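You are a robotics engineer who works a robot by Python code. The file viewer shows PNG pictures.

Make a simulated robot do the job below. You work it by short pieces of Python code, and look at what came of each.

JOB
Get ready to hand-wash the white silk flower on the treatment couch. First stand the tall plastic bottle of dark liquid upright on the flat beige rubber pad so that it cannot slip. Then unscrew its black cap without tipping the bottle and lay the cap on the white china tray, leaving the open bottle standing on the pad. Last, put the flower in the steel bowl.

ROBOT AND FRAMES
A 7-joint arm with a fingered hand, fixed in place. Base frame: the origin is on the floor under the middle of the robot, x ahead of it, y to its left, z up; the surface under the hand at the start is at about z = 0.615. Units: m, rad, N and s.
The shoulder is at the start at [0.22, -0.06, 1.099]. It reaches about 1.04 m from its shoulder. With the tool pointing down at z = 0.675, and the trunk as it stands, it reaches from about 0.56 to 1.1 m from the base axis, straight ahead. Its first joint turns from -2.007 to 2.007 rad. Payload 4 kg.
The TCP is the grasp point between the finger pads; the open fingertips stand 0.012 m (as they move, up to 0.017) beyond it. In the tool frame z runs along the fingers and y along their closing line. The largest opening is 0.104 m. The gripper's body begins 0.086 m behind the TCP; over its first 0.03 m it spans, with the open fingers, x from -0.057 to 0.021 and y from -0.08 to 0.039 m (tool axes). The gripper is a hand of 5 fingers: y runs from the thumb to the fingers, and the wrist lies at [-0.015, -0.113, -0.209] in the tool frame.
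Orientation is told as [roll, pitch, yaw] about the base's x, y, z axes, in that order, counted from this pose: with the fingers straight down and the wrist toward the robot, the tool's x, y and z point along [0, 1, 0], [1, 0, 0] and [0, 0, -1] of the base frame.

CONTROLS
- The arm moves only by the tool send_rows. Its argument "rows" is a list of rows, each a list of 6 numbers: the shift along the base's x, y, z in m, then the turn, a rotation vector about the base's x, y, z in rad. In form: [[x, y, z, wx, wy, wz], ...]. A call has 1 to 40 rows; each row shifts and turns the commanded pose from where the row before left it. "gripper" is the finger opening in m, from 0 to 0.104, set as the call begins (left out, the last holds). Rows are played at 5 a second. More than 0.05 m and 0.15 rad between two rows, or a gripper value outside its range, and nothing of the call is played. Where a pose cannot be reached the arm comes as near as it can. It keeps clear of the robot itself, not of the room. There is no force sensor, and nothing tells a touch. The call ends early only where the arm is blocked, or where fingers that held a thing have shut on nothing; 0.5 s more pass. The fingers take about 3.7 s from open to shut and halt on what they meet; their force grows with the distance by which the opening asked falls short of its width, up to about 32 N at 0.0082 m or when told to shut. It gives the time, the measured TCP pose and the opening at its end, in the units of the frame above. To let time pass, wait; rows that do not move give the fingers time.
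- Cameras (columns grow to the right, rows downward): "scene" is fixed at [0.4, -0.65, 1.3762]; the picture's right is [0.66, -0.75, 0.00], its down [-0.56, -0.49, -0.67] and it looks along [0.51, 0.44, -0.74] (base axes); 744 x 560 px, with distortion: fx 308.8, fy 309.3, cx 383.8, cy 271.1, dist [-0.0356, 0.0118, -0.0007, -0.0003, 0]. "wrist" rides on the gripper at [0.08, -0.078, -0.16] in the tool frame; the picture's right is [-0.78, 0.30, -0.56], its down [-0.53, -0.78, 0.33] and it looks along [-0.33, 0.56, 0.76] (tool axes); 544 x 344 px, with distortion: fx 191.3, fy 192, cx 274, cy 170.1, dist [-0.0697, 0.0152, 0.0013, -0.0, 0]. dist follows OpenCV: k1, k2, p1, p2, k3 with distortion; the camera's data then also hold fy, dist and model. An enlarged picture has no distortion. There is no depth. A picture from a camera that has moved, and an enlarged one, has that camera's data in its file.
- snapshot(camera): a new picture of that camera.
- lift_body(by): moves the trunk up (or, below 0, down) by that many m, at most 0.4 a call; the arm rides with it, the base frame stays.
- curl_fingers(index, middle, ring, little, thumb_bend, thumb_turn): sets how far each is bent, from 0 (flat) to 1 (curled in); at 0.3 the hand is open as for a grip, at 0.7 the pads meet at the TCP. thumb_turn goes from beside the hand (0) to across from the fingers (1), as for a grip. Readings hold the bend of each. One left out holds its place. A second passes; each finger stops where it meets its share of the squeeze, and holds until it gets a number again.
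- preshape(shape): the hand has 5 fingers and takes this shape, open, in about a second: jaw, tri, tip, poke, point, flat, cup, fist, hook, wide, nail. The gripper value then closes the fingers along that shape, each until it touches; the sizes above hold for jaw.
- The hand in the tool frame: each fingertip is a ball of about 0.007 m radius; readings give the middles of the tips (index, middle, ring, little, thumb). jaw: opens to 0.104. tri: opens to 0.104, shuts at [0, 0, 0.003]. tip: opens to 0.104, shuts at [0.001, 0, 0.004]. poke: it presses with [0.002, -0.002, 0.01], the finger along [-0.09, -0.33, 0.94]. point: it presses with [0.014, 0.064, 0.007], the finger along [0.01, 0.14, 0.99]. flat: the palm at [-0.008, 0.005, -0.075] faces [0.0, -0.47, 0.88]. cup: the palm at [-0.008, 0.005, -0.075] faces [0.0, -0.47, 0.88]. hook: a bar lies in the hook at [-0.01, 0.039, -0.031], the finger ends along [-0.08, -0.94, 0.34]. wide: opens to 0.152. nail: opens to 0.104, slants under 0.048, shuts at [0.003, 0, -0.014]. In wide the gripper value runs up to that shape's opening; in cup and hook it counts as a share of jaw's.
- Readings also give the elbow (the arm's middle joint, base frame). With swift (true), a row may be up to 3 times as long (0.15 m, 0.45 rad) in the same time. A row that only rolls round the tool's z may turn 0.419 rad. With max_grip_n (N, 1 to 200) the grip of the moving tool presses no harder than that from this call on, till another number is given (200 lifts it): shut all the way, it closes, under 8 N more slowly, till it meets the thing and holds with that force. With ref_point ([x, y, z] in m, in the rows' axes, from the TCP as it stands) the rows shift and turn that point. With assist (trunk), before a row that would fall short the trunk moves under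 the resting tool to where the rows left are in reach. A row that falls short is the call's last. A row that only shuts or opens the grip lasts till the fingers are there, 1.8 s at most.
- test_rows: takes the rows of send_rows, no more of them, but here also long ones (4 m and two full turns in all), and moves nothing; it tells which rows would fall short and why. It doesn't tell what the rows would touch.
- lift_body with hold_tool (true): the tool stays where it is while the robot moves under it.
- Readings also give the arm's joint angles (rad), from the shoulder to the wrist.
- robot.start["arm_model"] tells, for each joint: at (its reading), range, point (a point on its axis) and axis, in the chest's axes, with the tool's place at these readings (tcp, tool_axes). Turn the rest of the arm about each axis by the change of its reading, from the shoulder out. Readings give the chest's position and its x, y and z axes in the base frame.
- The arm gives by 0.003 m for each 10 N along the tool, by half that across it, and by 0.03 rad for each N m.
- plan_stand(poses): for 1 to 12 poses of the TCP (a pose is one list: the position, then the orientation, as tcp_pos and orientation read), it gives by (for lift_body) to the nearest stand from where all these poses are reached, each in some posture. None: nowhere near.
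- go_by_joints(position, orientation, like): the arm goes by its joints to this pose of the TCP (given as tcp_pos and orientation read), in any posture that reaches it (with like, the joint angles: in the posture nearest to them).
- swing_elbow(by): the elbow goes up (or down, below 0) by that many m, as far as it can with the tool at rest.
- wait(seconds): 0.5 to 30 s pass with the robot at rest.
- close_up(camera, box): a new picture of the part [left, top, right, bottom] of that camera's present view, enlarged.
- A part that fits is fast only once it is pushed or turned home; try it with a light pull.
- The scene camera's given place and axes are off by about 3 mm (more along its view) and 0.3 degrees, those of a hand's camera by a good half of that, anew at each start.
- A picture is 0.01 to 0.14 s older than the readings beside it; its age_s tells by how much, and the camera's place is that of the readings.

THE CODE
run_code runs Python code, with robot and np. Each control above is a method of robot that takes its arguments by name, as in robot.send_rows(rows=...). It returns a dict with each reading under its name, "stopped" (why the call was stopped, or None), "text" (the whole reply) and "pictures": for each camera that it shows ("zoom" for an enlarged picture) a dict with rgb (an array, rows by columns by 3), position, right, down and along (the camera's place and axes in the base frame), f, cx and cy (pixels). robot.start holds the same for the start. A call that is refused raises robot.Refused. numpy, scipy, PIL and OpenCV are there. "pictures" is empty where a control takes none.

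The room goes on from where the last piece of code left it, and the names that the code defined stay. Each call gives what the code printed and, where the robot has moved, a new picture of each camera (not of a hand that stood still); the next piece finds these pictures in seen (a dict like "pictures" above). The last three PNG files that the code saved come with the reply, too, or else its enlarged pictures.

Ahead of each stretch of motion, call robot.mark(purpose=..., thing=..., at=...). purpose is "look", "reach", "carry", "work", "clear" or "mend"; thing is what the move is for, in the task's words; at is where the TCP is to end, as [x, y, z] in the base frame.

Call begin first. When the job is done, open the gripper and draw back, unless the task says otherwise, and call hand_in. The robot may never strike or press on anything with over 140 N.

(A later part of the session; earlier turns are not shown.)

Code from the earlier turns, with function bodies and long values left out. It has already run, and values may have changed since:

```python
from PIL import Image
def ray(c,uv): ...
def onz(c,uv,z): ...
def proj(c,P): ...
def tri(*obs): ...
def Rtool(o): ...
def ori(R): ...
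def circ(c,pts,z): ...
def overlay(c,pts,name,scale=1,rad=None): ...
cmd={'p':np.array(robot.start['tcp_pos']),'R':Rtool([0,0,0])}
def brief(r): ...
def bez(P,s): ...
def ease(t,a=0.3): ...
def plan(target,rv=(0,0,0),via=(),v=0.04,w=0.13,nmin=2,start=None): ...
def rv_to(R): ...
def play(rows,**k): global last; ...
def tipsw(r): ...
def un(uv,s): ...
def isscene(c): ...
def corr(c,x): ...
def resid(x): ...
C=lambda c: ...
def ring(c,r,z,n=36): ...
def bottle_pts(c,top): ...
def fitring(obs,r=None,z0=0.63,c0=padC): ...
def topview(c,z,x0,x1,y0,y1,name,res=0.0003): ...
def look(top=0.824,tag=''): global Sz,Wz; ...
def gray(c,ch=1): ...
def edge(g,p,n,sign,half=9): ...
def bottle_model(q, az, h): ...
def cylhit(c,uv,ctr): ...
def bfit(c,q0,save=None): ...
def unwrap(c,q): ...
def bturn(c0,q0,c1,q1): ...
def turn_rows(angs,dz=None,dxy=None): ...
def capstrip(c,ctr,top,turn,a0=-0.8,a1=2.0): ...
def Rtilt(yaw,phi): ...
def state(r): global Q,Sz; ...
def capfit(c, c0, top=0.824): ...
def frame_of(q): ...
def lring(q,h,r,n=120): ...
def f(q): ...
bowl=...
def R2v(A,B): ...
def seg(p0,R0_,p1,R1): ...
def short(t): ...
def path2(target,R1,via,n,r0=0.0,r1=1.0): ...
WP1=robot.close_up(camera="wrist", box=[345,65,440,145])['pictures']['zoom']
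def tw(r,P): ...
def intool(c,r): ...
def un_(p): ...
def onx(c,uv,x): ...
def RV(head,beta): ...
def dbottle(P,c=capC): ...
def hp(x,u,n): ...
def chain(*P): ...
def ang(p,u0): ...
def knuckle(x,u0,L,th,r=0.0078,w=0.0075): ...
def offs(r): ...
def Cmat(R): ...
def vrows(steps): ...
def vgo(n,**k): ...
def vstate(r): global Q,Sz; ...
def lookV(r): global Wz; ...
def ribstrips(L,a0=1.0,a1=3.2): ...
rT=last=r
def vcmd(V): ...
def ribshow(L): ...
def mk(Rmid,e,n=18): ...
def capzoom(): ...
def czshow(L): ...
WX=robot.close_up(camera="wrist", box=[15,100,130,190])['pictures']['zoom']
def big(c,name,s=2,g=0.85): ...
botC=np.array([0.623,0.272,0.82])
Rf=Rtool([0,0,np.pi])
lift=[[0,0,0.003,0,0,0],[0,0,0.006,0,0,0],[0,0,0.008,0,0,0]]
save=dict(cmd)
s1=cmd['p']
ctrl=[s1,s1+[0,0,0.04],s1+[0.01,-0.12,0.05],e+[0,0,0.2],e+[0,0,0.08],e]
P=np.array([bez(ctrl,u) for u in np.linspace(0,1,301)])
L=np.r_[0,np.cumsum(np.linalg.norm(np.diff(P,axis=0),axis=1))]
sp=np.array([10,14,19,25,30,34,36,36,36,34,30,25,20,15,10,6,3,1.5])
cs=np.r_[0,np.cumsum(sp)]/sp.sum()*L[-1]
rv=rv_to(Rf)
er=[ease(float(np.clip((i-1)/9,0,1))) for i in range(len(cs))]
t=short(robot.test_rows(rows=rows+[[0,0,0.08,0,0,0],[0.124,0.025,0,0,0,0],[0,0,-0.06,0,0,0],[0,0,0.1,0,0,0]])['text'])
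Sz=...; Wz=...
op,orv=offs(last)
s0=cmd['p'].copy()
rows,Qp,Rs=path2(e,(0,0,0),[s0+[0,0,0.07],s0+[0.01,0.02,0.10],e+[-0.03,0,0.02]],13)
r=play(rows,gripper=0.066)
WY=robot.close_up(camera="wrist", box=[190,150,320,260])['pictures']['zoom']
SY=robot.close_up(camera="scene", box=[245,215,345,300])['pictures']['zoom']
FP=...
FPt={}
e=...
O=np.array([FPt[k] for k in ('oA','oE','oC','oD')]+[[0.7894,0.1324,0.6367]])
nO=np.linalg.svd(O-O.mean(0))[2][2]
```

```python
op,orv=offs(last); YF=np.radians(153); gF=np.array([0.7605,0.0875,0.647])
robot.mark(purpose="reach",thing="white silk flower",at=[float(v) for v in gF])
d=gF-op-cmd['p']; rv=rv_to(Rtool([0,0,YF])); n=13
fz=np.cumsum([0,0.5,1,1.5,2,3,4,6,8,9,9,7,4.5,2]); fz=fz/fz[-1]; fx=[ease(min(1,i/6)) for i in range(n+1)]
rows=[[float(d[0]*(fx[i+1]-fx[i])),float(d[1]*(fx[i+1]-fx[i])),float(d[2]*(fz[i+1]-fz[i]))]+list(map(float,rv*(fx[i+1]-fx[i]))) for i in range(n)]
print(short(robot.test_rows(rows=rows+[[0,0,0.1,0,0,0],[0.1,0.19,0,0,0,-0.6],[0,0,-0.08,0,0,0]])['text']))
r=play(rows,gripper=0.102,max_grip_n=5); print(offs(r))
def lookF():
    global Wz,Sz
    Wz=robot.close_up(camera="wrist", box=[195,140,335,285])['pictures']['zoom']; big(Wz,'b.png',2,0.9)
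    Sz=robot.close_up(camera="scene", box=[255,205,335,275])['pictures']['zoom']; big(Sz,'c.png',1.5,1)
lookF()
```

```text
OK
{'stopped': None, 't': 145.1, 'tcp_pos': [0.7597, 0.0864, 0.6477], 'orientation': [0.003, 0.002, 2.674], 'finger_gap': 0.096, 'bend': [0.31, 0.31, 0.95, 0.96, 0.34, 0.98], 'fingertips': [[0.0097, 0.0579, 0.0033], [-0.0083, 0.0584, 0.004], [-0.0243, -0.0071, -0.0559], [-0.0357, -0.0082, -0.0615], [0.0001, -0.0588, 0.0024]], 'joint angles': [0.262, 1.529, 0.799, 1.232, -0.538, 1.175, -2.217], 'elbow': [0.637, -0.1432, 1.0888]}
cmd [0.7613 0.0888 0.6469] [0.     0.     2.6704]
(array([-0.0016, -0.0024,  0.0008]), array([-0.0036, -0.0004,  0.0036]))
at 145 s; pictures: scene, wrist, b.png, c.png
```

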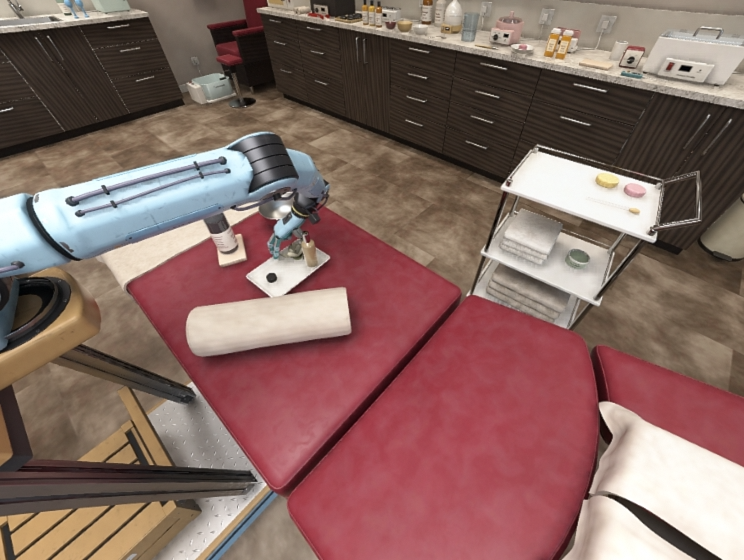

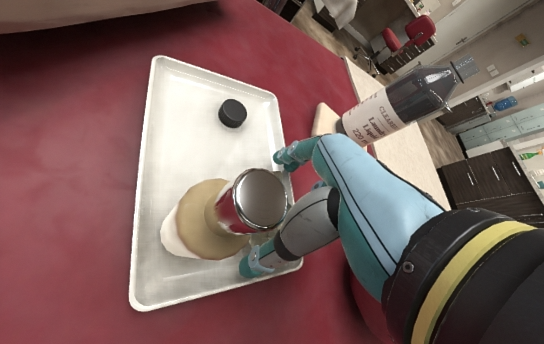

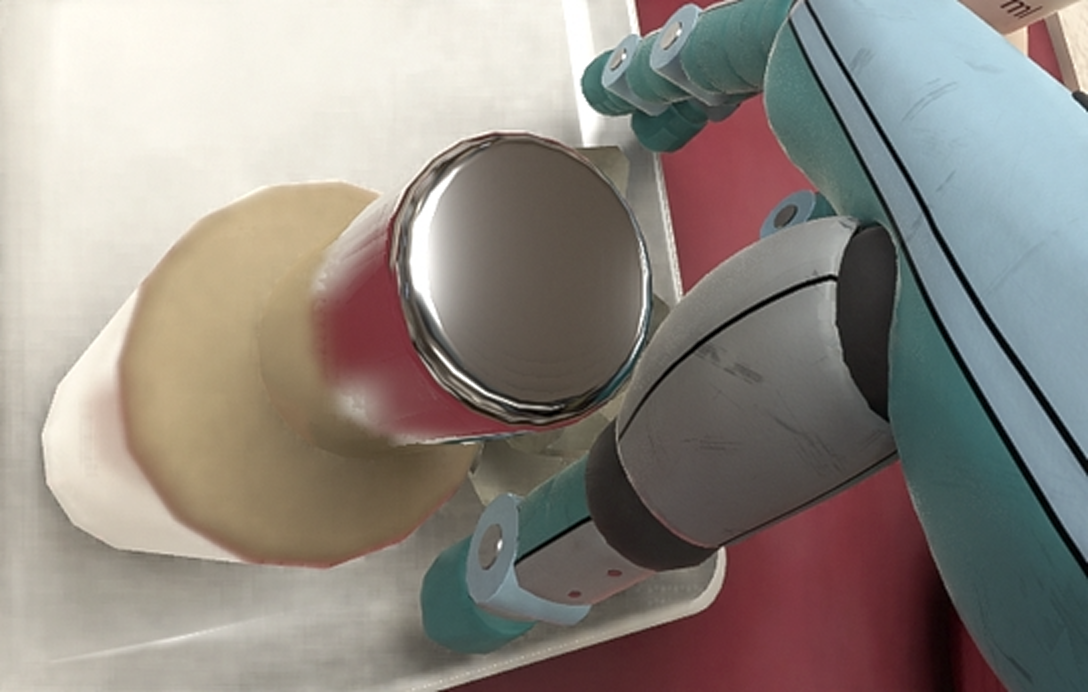

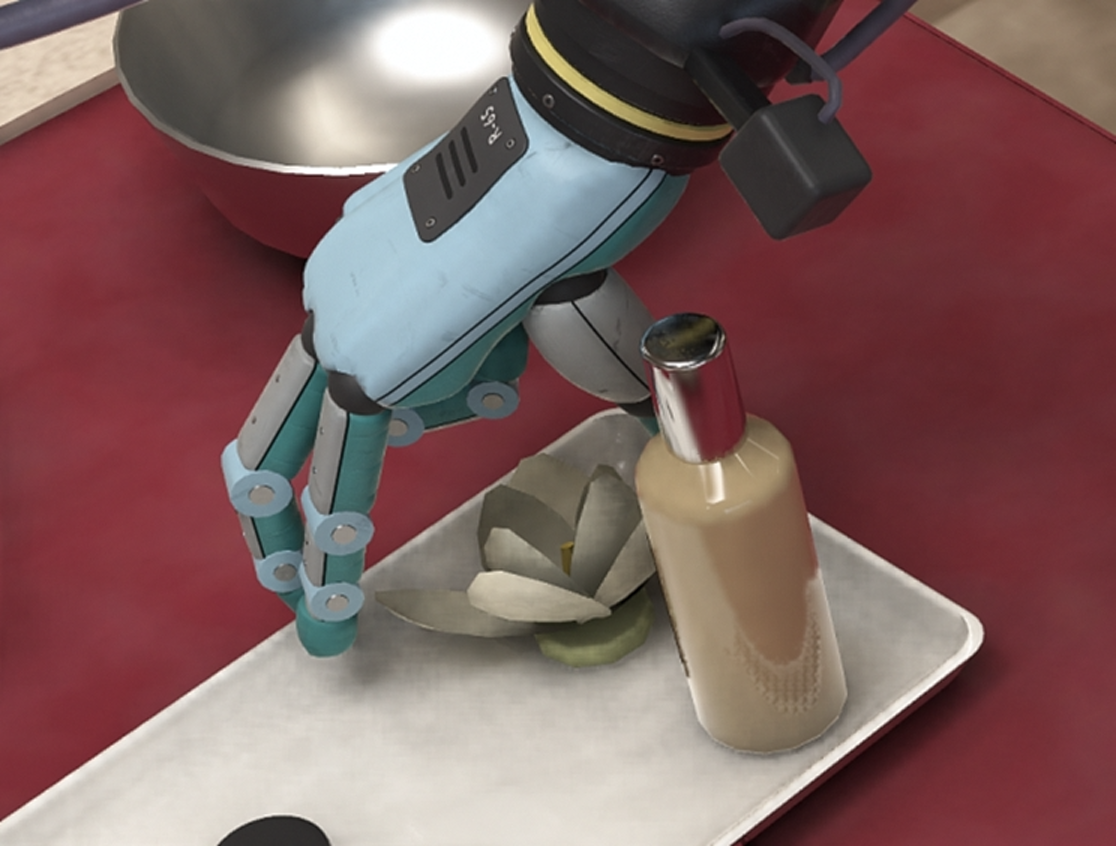

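```python
print(cmd)
print(last['text'])
lookF()
```

```text
{'p': array([0.7613, 0.0888, 0.6469]), 'R': array([[-0.454, -0.891,  0.   ],
       [-0.891,  0.454, -0.   ],
       [ 0.   ,  0.   , -1.   ]])}
t: 145.1
tcp_pos: [0.7597, 0.0864, 0.6477]
orientation: [0.003, 0.002, 2.674]
finger_gap: 0.096
shape: tri
bend: [0.31, 0.31, 0.95, 0.96, 0.34, 0.98]
fingertips: [[0.0097, 0.0579, 0.0033], [-0.0083, 0.0584, 0.004], [-0.0243, -0.0071, -0.0559], [-0.0357, -0.0082, -0.0615], [0.0001, -0.0588, 0.0024]]
joint angles: [0.262, 1.529, 0.799, 1.232, -0.538, 1.175, -2.217]
elbow: [0.637, -0.1432, 1.0888]
joints allow a turn about the tool's z of: [6.283, -1.396]
trunk travel left (down, up): [-0.634, 0.276]
chest position: [0.2209, 0.0004, 1.0996]
chest axes: [[1.0, 0.0, -0.0012], [0.0, 1.0, 0.0002], [0.0012, -0.0002, 1.0]]
at 145 s; pictures: b.png, c.png
```

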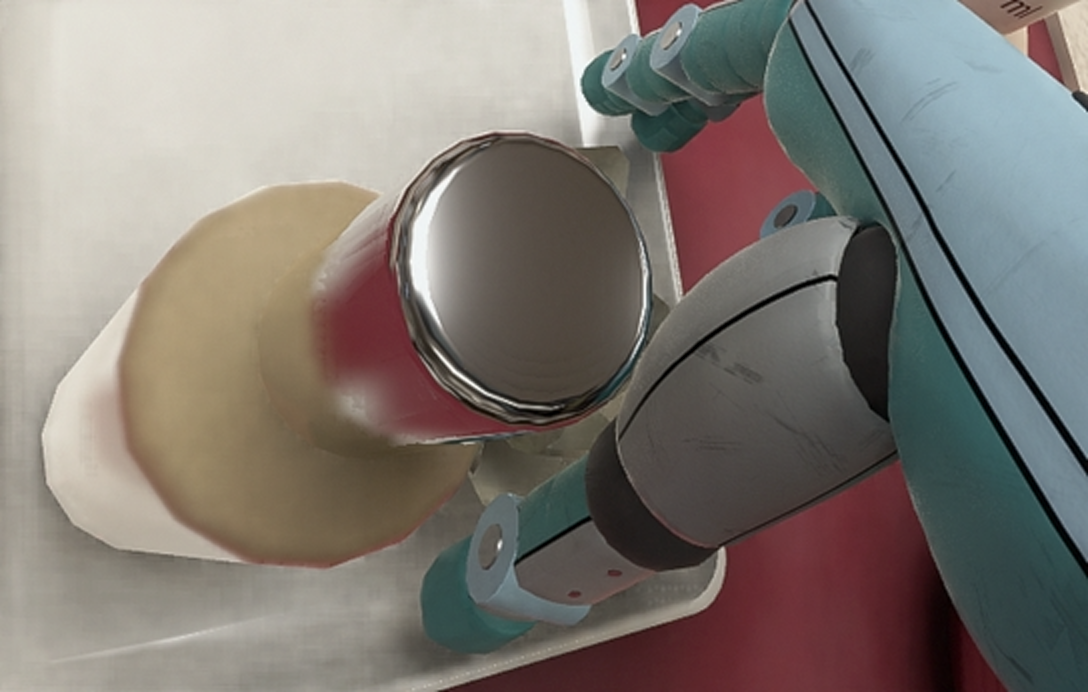

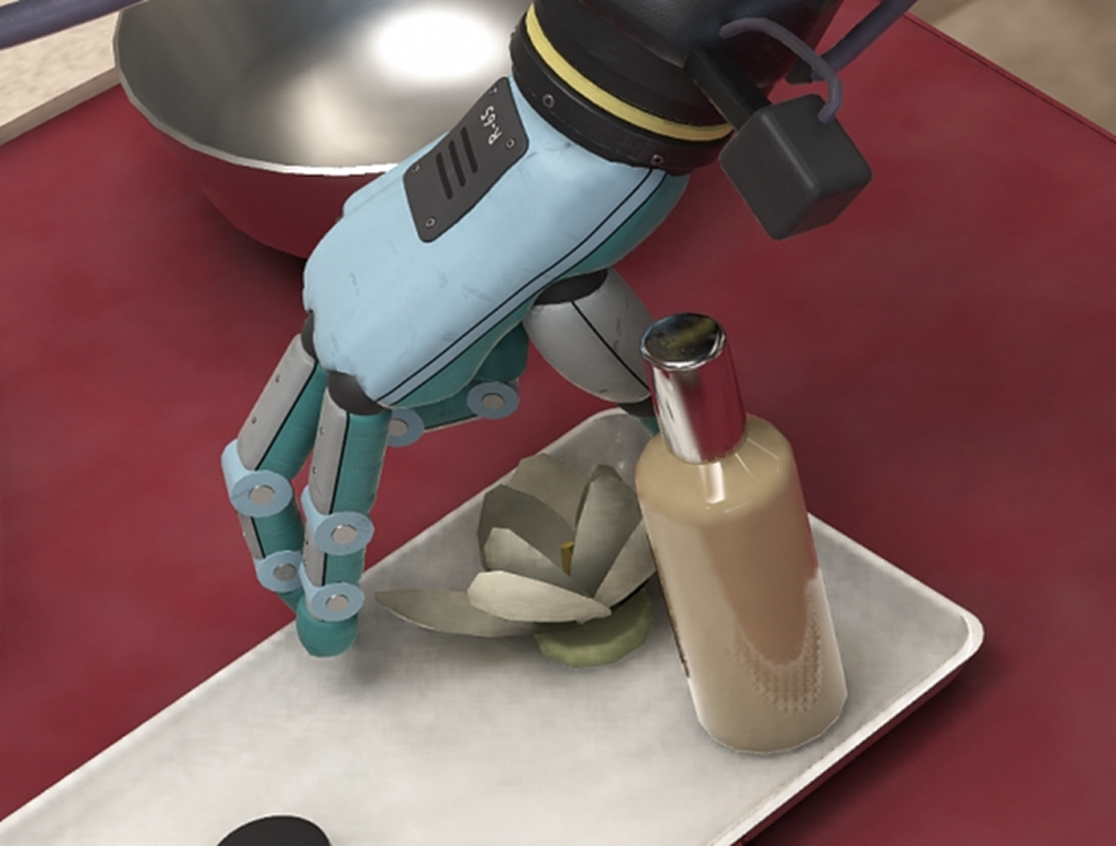

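```python
robot.mark(purpose="reach",thing="white silk flower",at=[0.760,0.087,0.647])
r=play([[0]*6]*1,gripper=0.0,max_grip_n=5)
print(r['text'])
lookF()
```

```text
{'stopped': None, 't': 147.2, 'tcp_pos': [0.7603, 0.0878, 0.6487], 'orientation': [0.003, 0.002, 2.674], 'finger_gap': 0.0831, 'bend': [0.37, 0.45, 0.99, 0.99, 0.36, 0.98], 'fingertips': [[0.0091, 0.0495, 0.0038], [-0.0086, 0.0388, 0.0039], [-0.0238, -0.0076, -0.0615], [-0.0358, -0.0081, -0.0662], [0.0002, -0.0506, 0.0037]], 'joint angles': [0.26, 1.529, 0.801, 1.232, -0.536, 1.175, -2.215], 'elbow': [0.637, -0.1432, 1.0888]}
cmd [0.7613 0.0888 0.6469] [0.     0.     2.6704]
t: 147.2
tcp_pos: [0.7603, 0.0878, 0.6487]
orientation: [0.003, 0.002, 2.674]
finger_gap: 0.0831
shape: tri
bend: [0.37, 0.45, 0.99, 0.99, 0.36, 0.98]
fingertips: [[0.0091, 0.0495, 0.0038], [-0.0086, 0.0388, 0.0039], [-0.0238, -0.0076, -0.0615], [-0.0358, -0.0081, -0.0662], [0.0002, -0.0506, 0.0037]]
joint angles: [0.26, 1.529, 0.801, 1.232, -0.536, 1.175, -2.215]
elbow: [0.637, -0.1432, 1.0888]
joints allow a turn about the tool's z of: [6.283, -1.396]
trunk travel left (down, up): [-0.634, 0.276]
chest position: [0.2209, 0.0004, 1.0996]
chest axes: [[1.0, 0.0, -0.0012], [0.0, 1.0, 0.0002], [0.0012, -0.0002, 1.0]]
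at 147 s; pictures: scene, wrist, b.png, c.png
```

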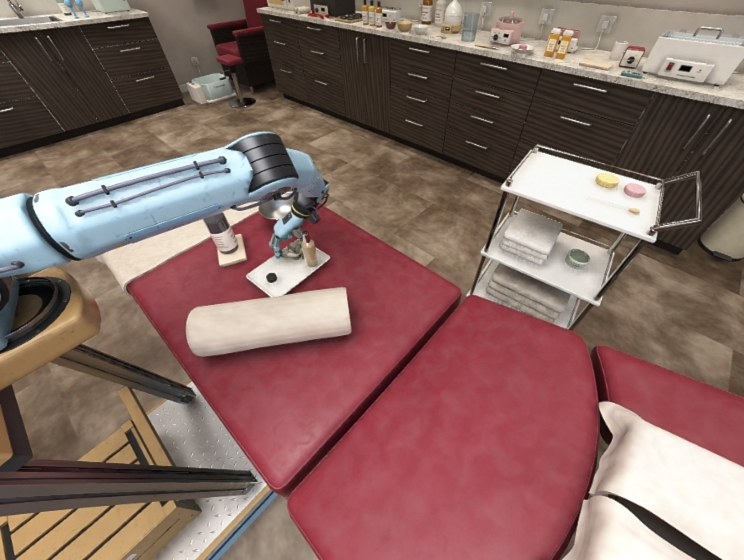

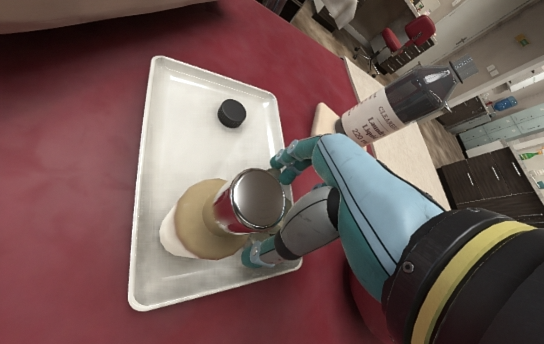

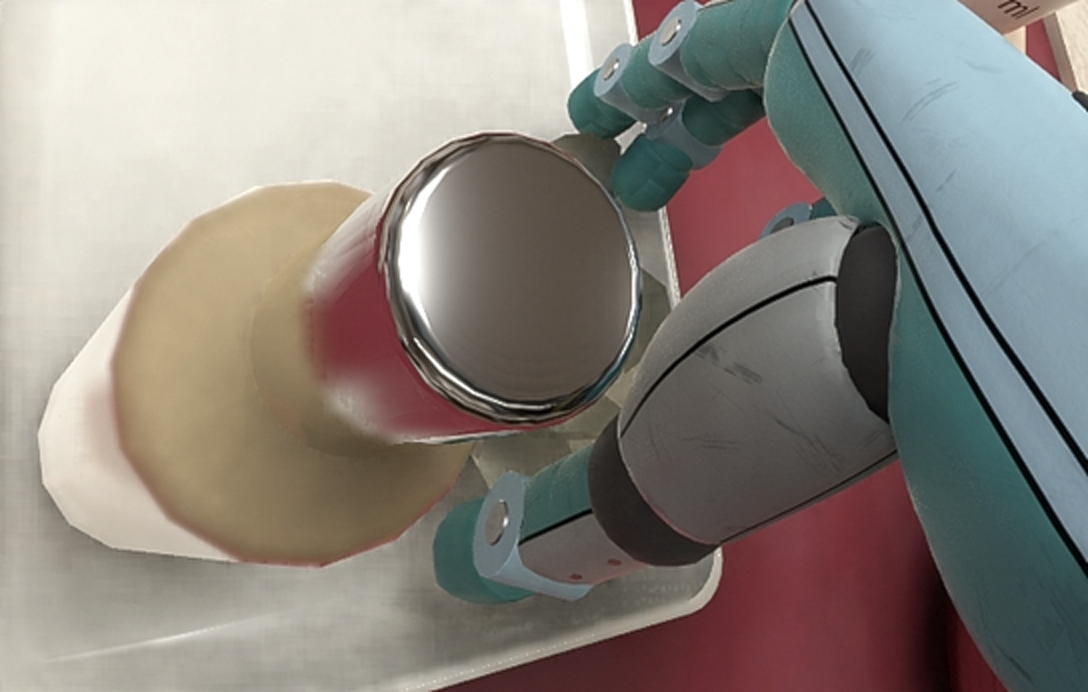

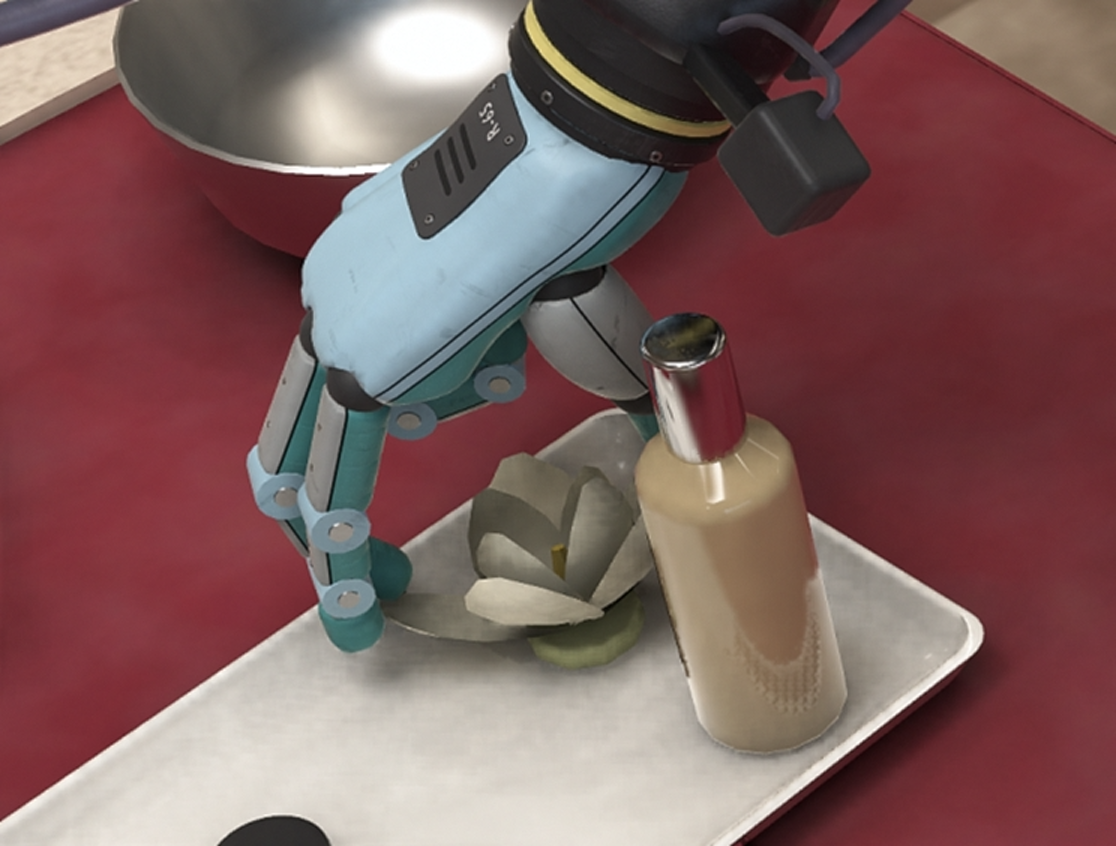

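```python
s=robot.snapshot(camera="wrist"); print(s['text'])
lookF()
```

```text
taken
at 147 s; pictures: b.png, c.png
```

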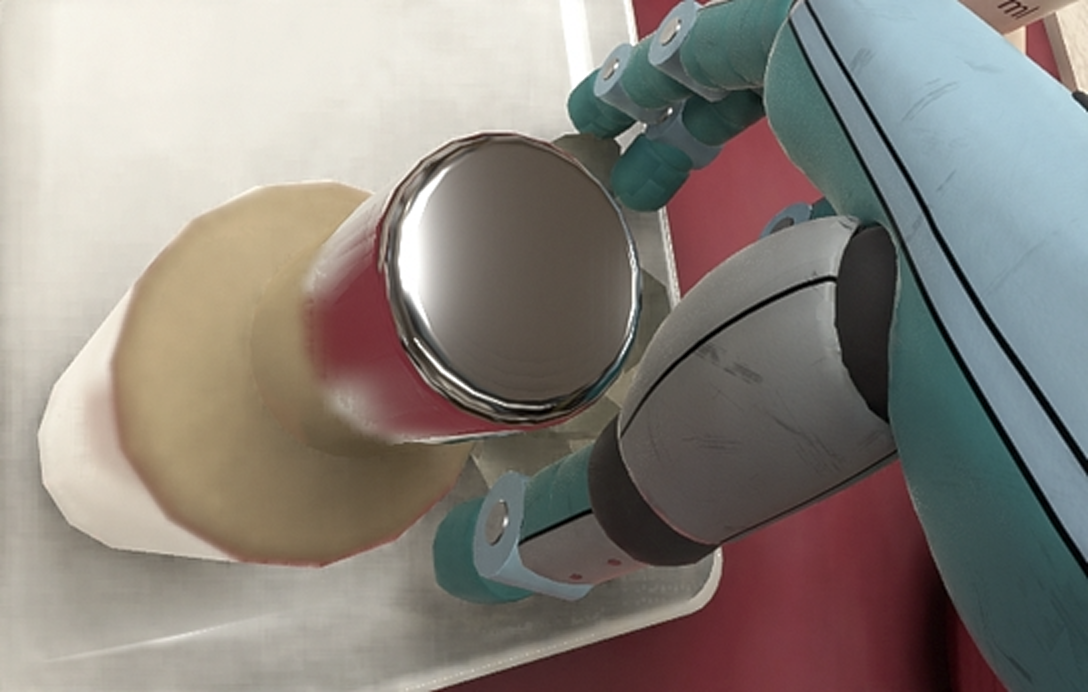

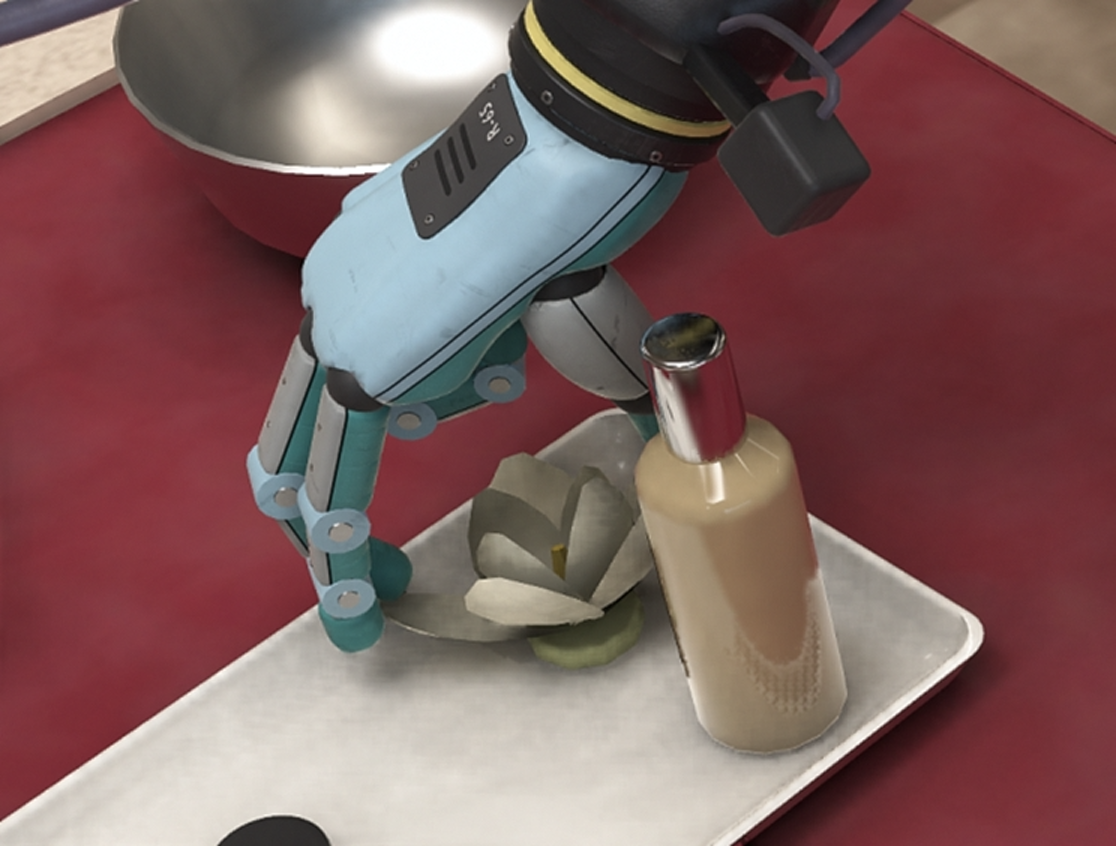

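```python
robot.mark(purpose="carry",thing="white silk flower",at=[0.862,0.278,0.655])
tg=cmd['p']+np.array([0.001,0.008,0.035])
rows=plan(tg,via=[cmd['p']+np.array([0,0.001,0.022])],v=0.012)
print(np.round(rows,4)); print(short(robot.test_rows(rows=rows)['text']))
r=play(rows); lookF()
```

```text
[[0.     0.0002 0.0034 0.     0.     0.    ]
 [0.0001 0.001  0.0094 0.     0.     0.    ]
 [0.0003 0.0021 0.0101 0.     0.     0.    ]
 [0.0004 0.0032 0.0089 0.     0.     0.    ]
 [0.0002 0.0015 0.0031 0.     0.     0.    ]]
OK
{'stopped': None, 't': 148.8, 'tcp_pos': [0.7608, 0.0952, 0.6828], 'orientation': [0.003, 0.002, 2.674], 'finger_gap': 0.0787, 'bend': [0.38, 0.47, 1.0, 1.0, 0.37, 0.99], 'fingertips': [[0.0092, 0.0474, 0.0045], [-0.0087, 0.0368, 0.0044], [-0.0246, -0.0048, -0.0642], [-0.0375, -0.0063, -0.0689], [0.0005, -0.0477, 0.0041]], 'joint angles': [0.264, 1.47, 0.819, 1.278, -0.515, 1.187, -2.185], 'elbow': [0.6376, -0.1406, 1.1128]}
cmd [0.7623 0.0968 0.6819] [0.     0.     2.6704]
at 149 s; pictures: scene, wrist, b.png, c.png
```

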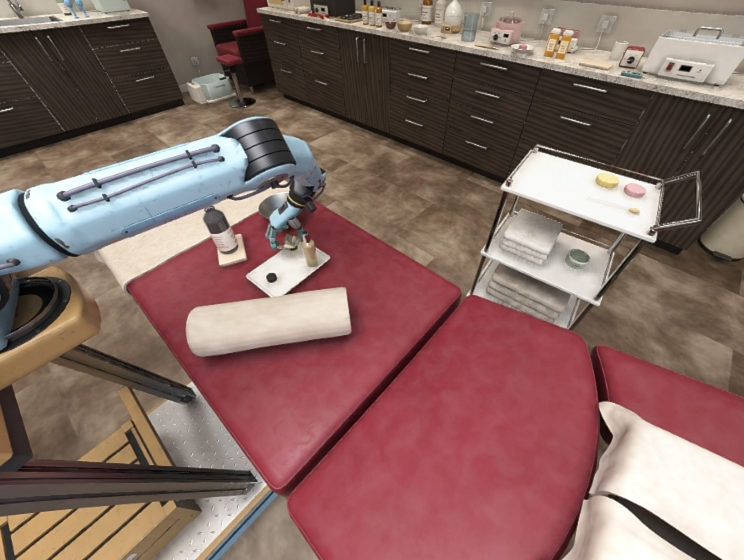

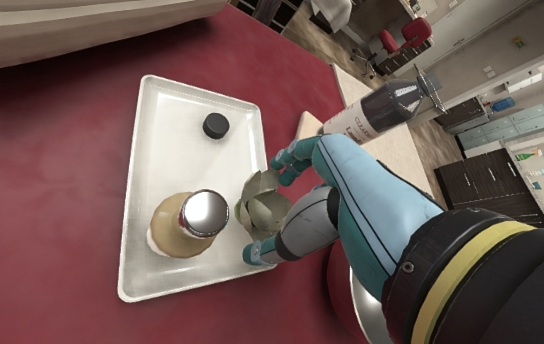

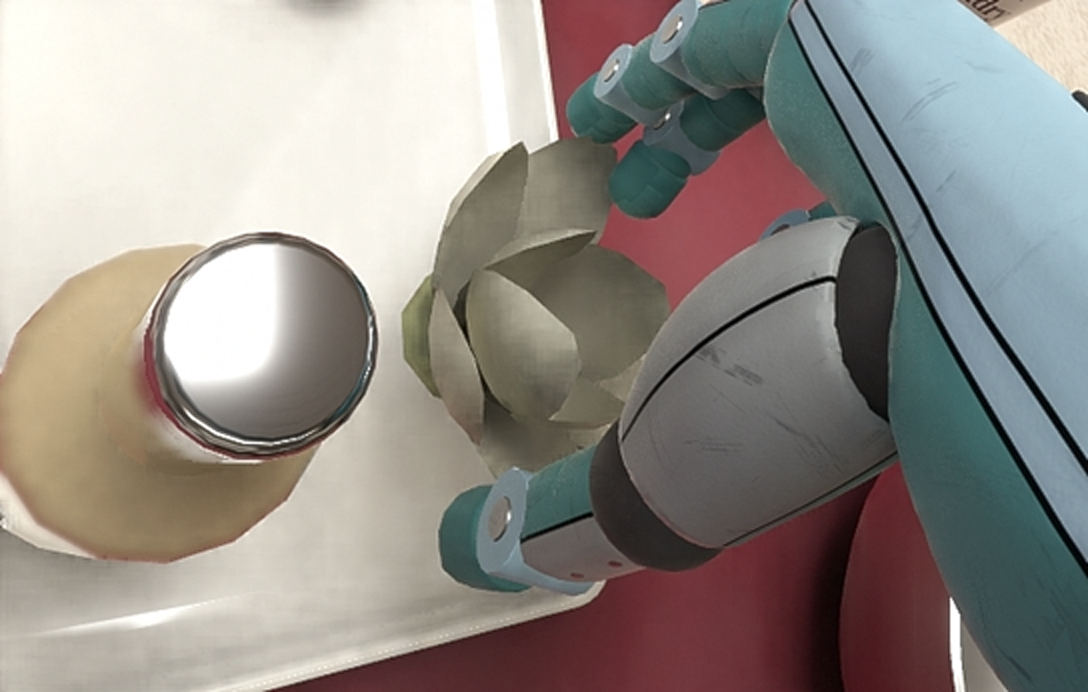

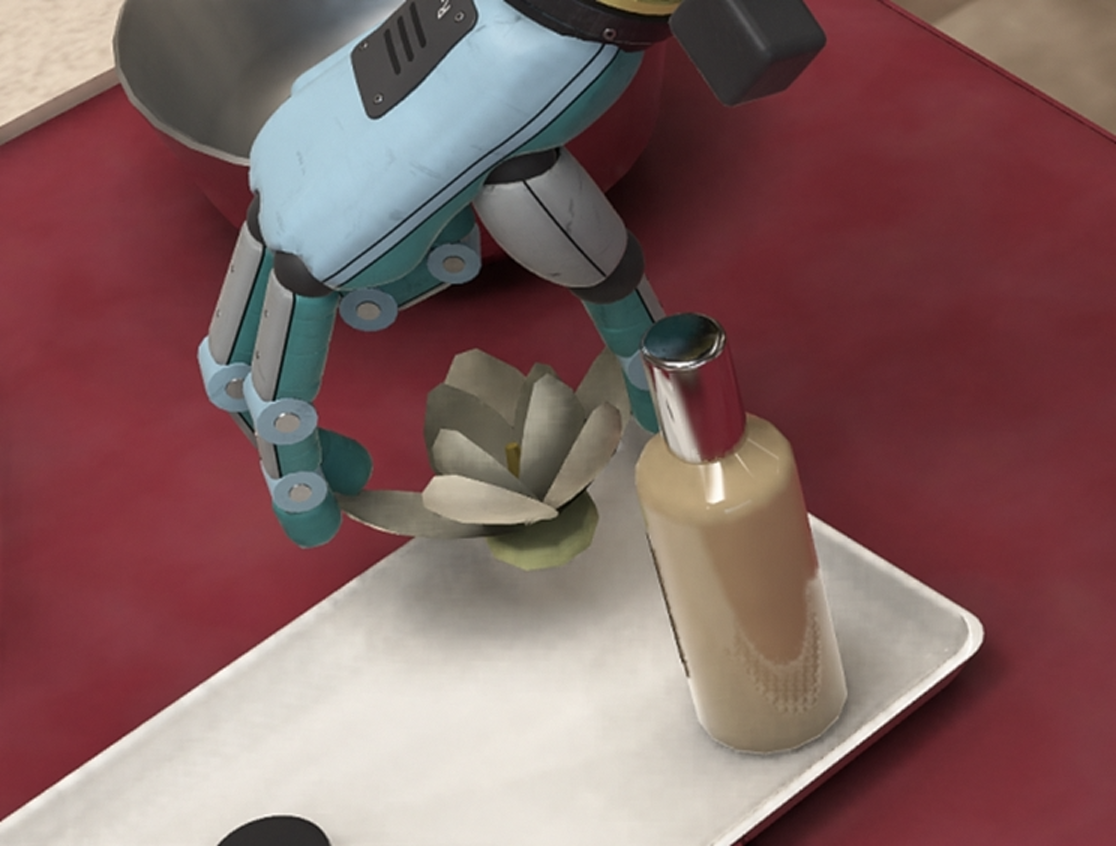

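```python
print(bowl, offs(last))
for dy in (0,-0.2,-0.4,-0.6):
    tg=np.array([0.866,0.279,0.70])
    rows,Qp,Rs=path2(tg,[0,0,dy],[np.array([0.772,0.12,0.775]),np.array([0.866,0.279,0.785])],15,0.1,0.9)
    print(dy,short(robot.test_rows(rows=rows+[[0,0,-0.026,0,0,0]]*2)['text']))
print(np.c_[Qp,np.linalg.norm(Qp[:,:2]-bowl[:2],axis=1)].round(3))
```

```text
[0.865  0.2783 0.6844 0.085 ] (array([-0.0015, -0.0016,  0.0009]), array([-0.0036, -0.0004,  0.0036]))
0 ('11, 12, 13, 16, 17', 'the arm is stretched', '0.005', '0.0')
-0.2 ('13, 16, 17', 'the arm is stretched', '0.015', '0.0')
-0.4 ('17', 'the arm is stretched', '0.017', '0.0')
-0.6 OK
[[0.762 0.097 0.682 0.209]
 [0.763 0.097 0.685 0.208]
 [0.764 0.1   0.693 0.205]
 [0.767 0.106 0.705 0.198]
 [0.773 0.118 0.721 0.185]
 [0.783 0.135 0.736 0.165]
 [0.794 0.155 0.747 0.142]
 [0.806 0.177 0.755 0.117]
 [0.819 0.199 0.758 0.092]
 [0.832 0.221 0.757 0.066]
 [0.845 0.243 0.752 0.041]
 [0.856 0.262 0.74  0.018]
 [0.863 0.274 0.725 0.005]
 [0.865 0.278 0.711 0.   ]
 [0.866 0.279 0.703 0.001]
 [0.866 0.279 0.7   0.001]]
at 149 s; pictures: scene, wrist
```

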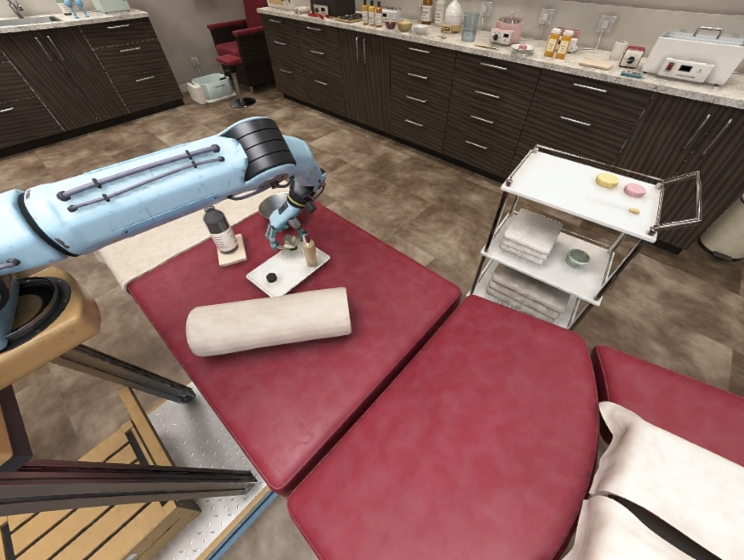

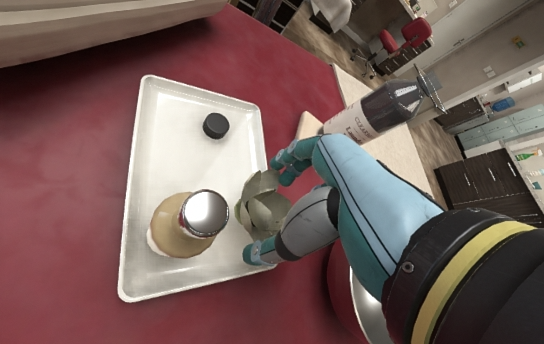

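```python
tg=np.array([0.866,0.279,0.695])
rows,Qp,Rs=path2(tg,[0,0,-0.75],[np.array([0.772,0.12,0.775]),np.array([0.866,0.279,0.785])],16,0.1,0.9)
t=short(robot.test_rows(rows=rows+[[0,0,-0.024,0,0,0]]*2)['text']); print(t)
assert t=='OK'
r=play(rows)
def lookB():
    global Wz,Sz
    Wz=robot.close_up(camera="wrist", box=[150,100,400,320])['pictures']['zoom']; big(Wz,'b.png',2,0.9)
    Sz=robot.close_up(camera="scene", box=[240,170,320,240])['pictures']['zoom']; big(Sz,'c.png',1.5,1)
lookB()
```

```text
OK
{'stopped': None, 't': 152.4, 'tcp_pos': [0.8644, 0.2785, 0.6958], 'orientation': [0.0, -0.002, 1.922], 'finger_gap': 0.0685, 'bend': [0.42, 0.51, 1.0, 1.0, 0.42, 0.99], 'fingertips': [[0.0073, 0.0431, 0.0047], [-0.0089, 0.0322, 0.0038], [-0.0246, -0.0048, -0.0642], [-0.0375, -0.0063, -0.0689], [0.0001, -0.0424, 0.0039]], 'joint angles': [-0.021, 1.559, 0.834, 0.862, -0.262, 0.934, -1.628], 'elbow': [0.6448, -0.0216, 1.0781]}
cmd [0.866 0.279 0.695] [0.     0.     1.9204]
at 152 s; pictures: scene, wrist, b.png, c.png
```

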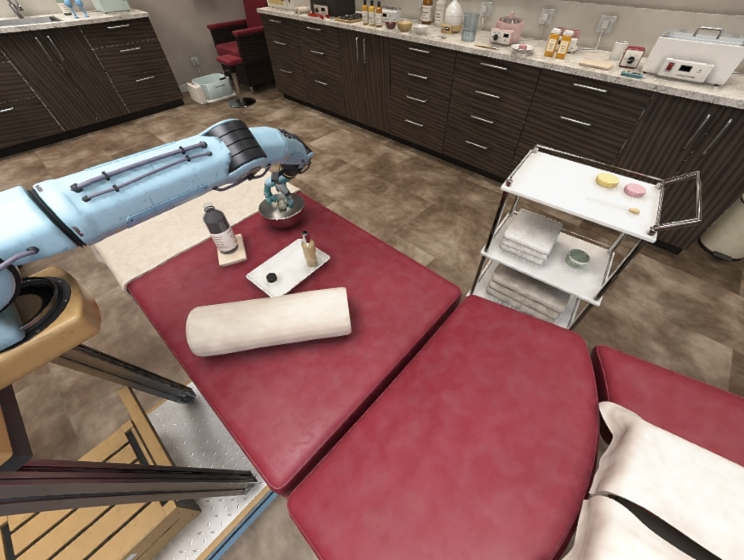

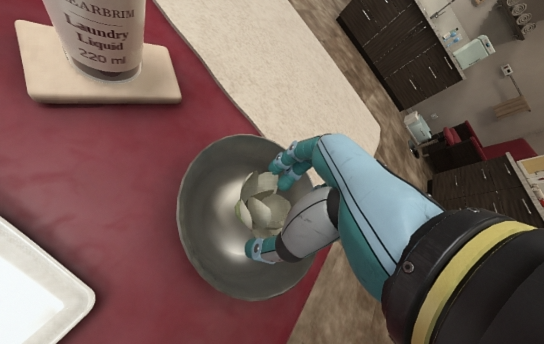

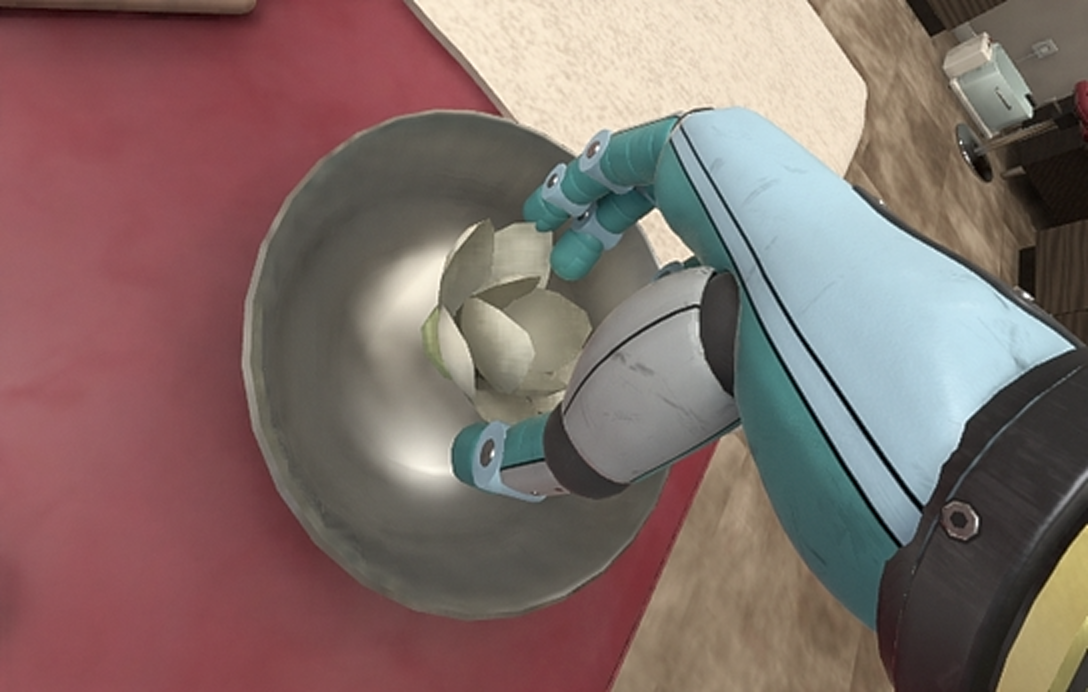

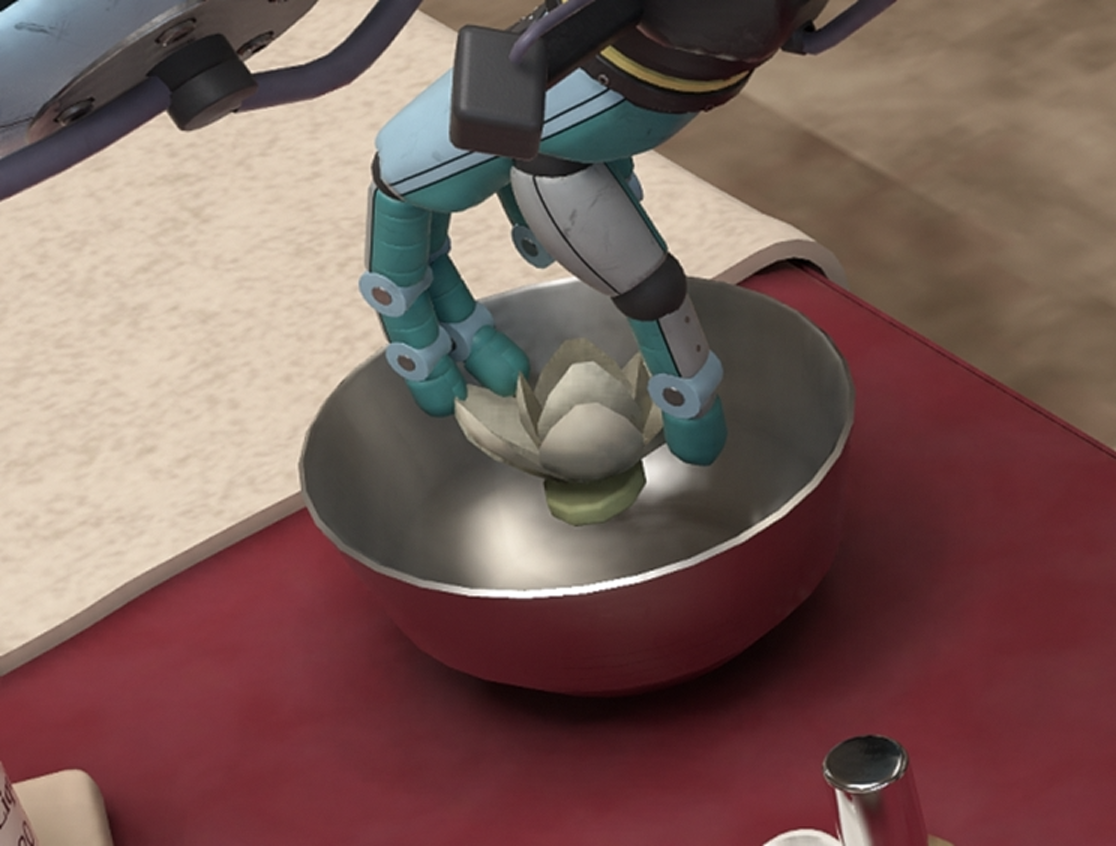

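```python
pts=np.vstack([ring(bowl[:2],0.085,0.684),ring(bowl[:2],0.072,0.645),ring(bowl[:2],0.062,0.633),ring(bowl[:2],0.04,0.617)])
overlay(C(Sz),pts,'c.png',1.5); overlay(C(Wz),pts,'b.png',2)
print(tri((C(Wz),un((428,345),2)),(C(Sz),un((560,505),1.5))))
```

```text
(array([0.8463, 0.2584, 0.6753]), [0.0047, 0.0047])
at 152 s; pictures: c.png, b.png
```

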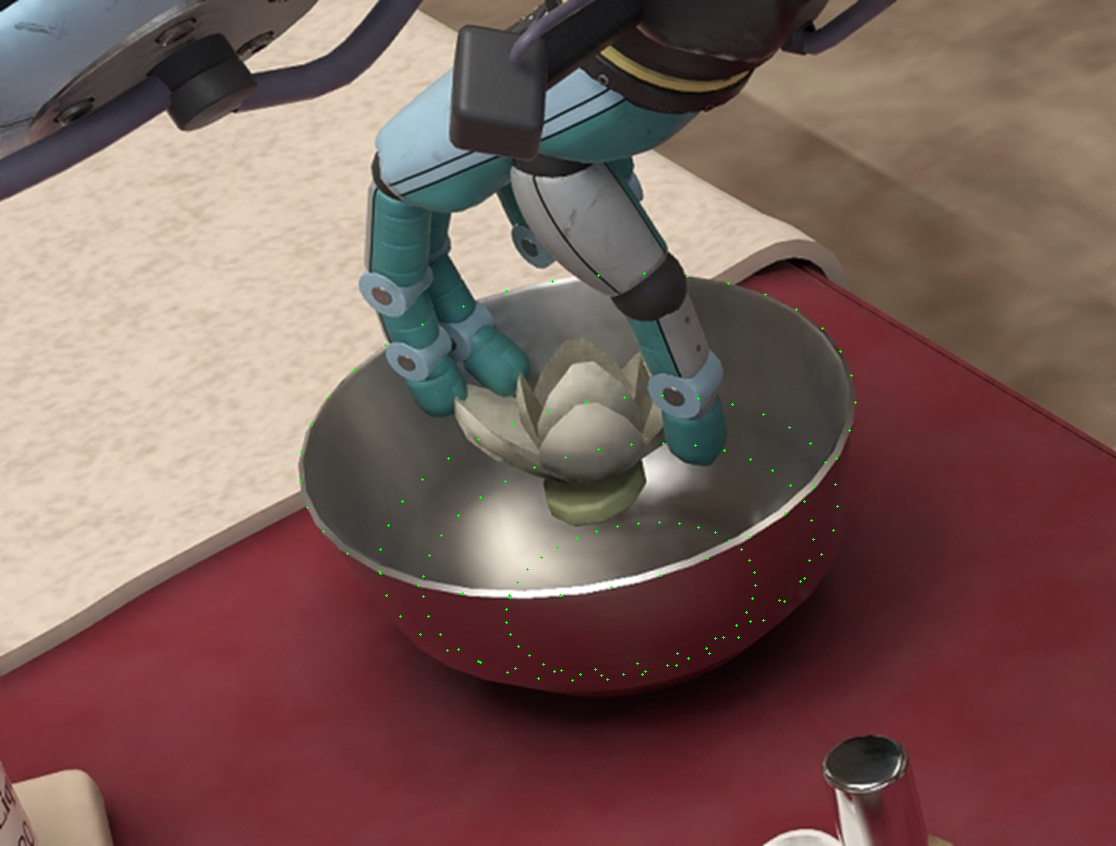

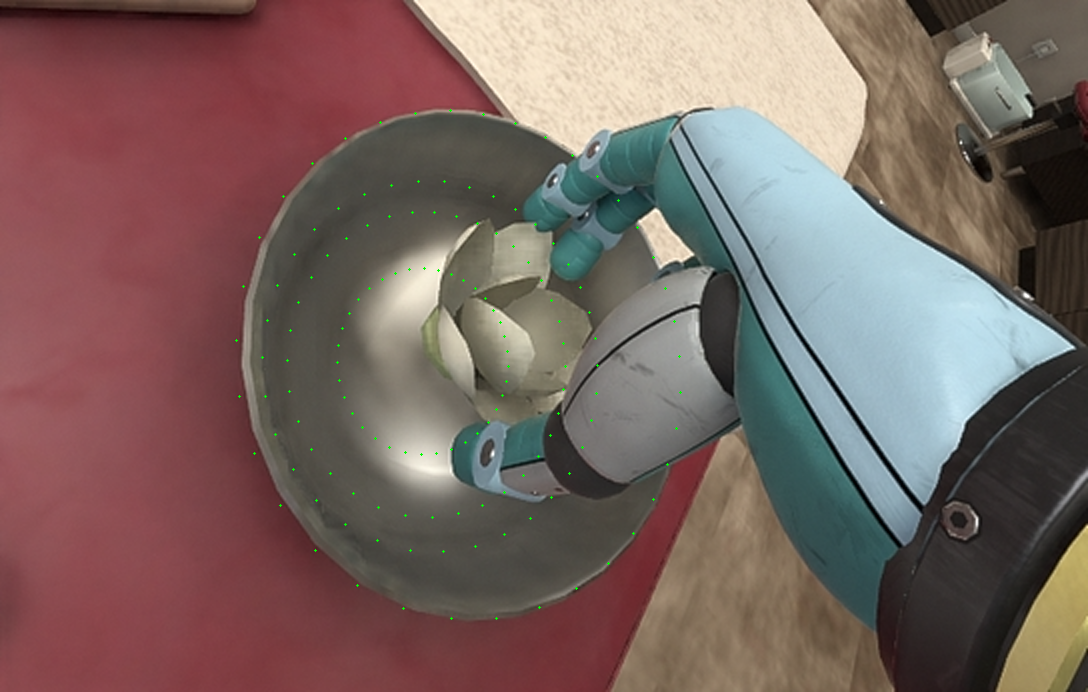

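```python
rows=plan(np.array([0.867,0.279,0.648]),v=0.014)
r=play(rows)
robot.mark(purpose="clear",thing="white silk flower",at=[0.867,0.279,0.648])
r=play([[0]*6],gripper=0.096)
lookB()
```

```text
{'stopped': None, 't': 153.8, 'tcp_pos': [0.8667, 0.278, 0.6478], 'orientation': [0.0, -0.002, 1.922], 'finger_gap': 0.0681, 'bend': [0.43, 0.51, 1.0, 1.0, 0.42, 0.99], 'fingertips': [[0.0079, 0.0416, 0.0052], [-0.0091, 0.0304, 0.0038], [-0.0246, -0.0048, -0.0642], [-0.0375, -0.0063, -0.0689], [0.0, -0.0419, 0.0039]], 'joint angles': [-0.059, 1.66, 0.833, 0.735, -0.262, 0.956, -1.681], 'elbow': [0.6368, -0.0054, 1.0355]}
cmd [0.867 0.279 0.648] [0.     0.     1.9204]
{'stopped': None, 't': 155.7, 'tcp_pos': [0.8667, 0.2781, 0.6478], 'orientation': [0.0, -0.002, 1.922], 'finger_gap': 0.0951, 'bend': [0.33, 0.33, 0.95, 0.97, 0.34, 0.98], 'fingertips': [[0.0087, 0.0547, 0.003], [-0.009, 0.055, 0.0039], [-0.0253, -0.0071, -0.0559], [-0.0363, -0.0093, -0.0622], [0.0, -0.056, 0.0028]], 'joint angles': [-0.059, 1.658, 0.833, 0.737, -0.264, 0.955, -1.681], 'elbow': [0.6368, -0.0054, 1.0355]}
cmd [0.867 0.279 0.648] [0.     0.     1.9204]
at 156 s; pictures: scene, wrist, b.png, c.png
```

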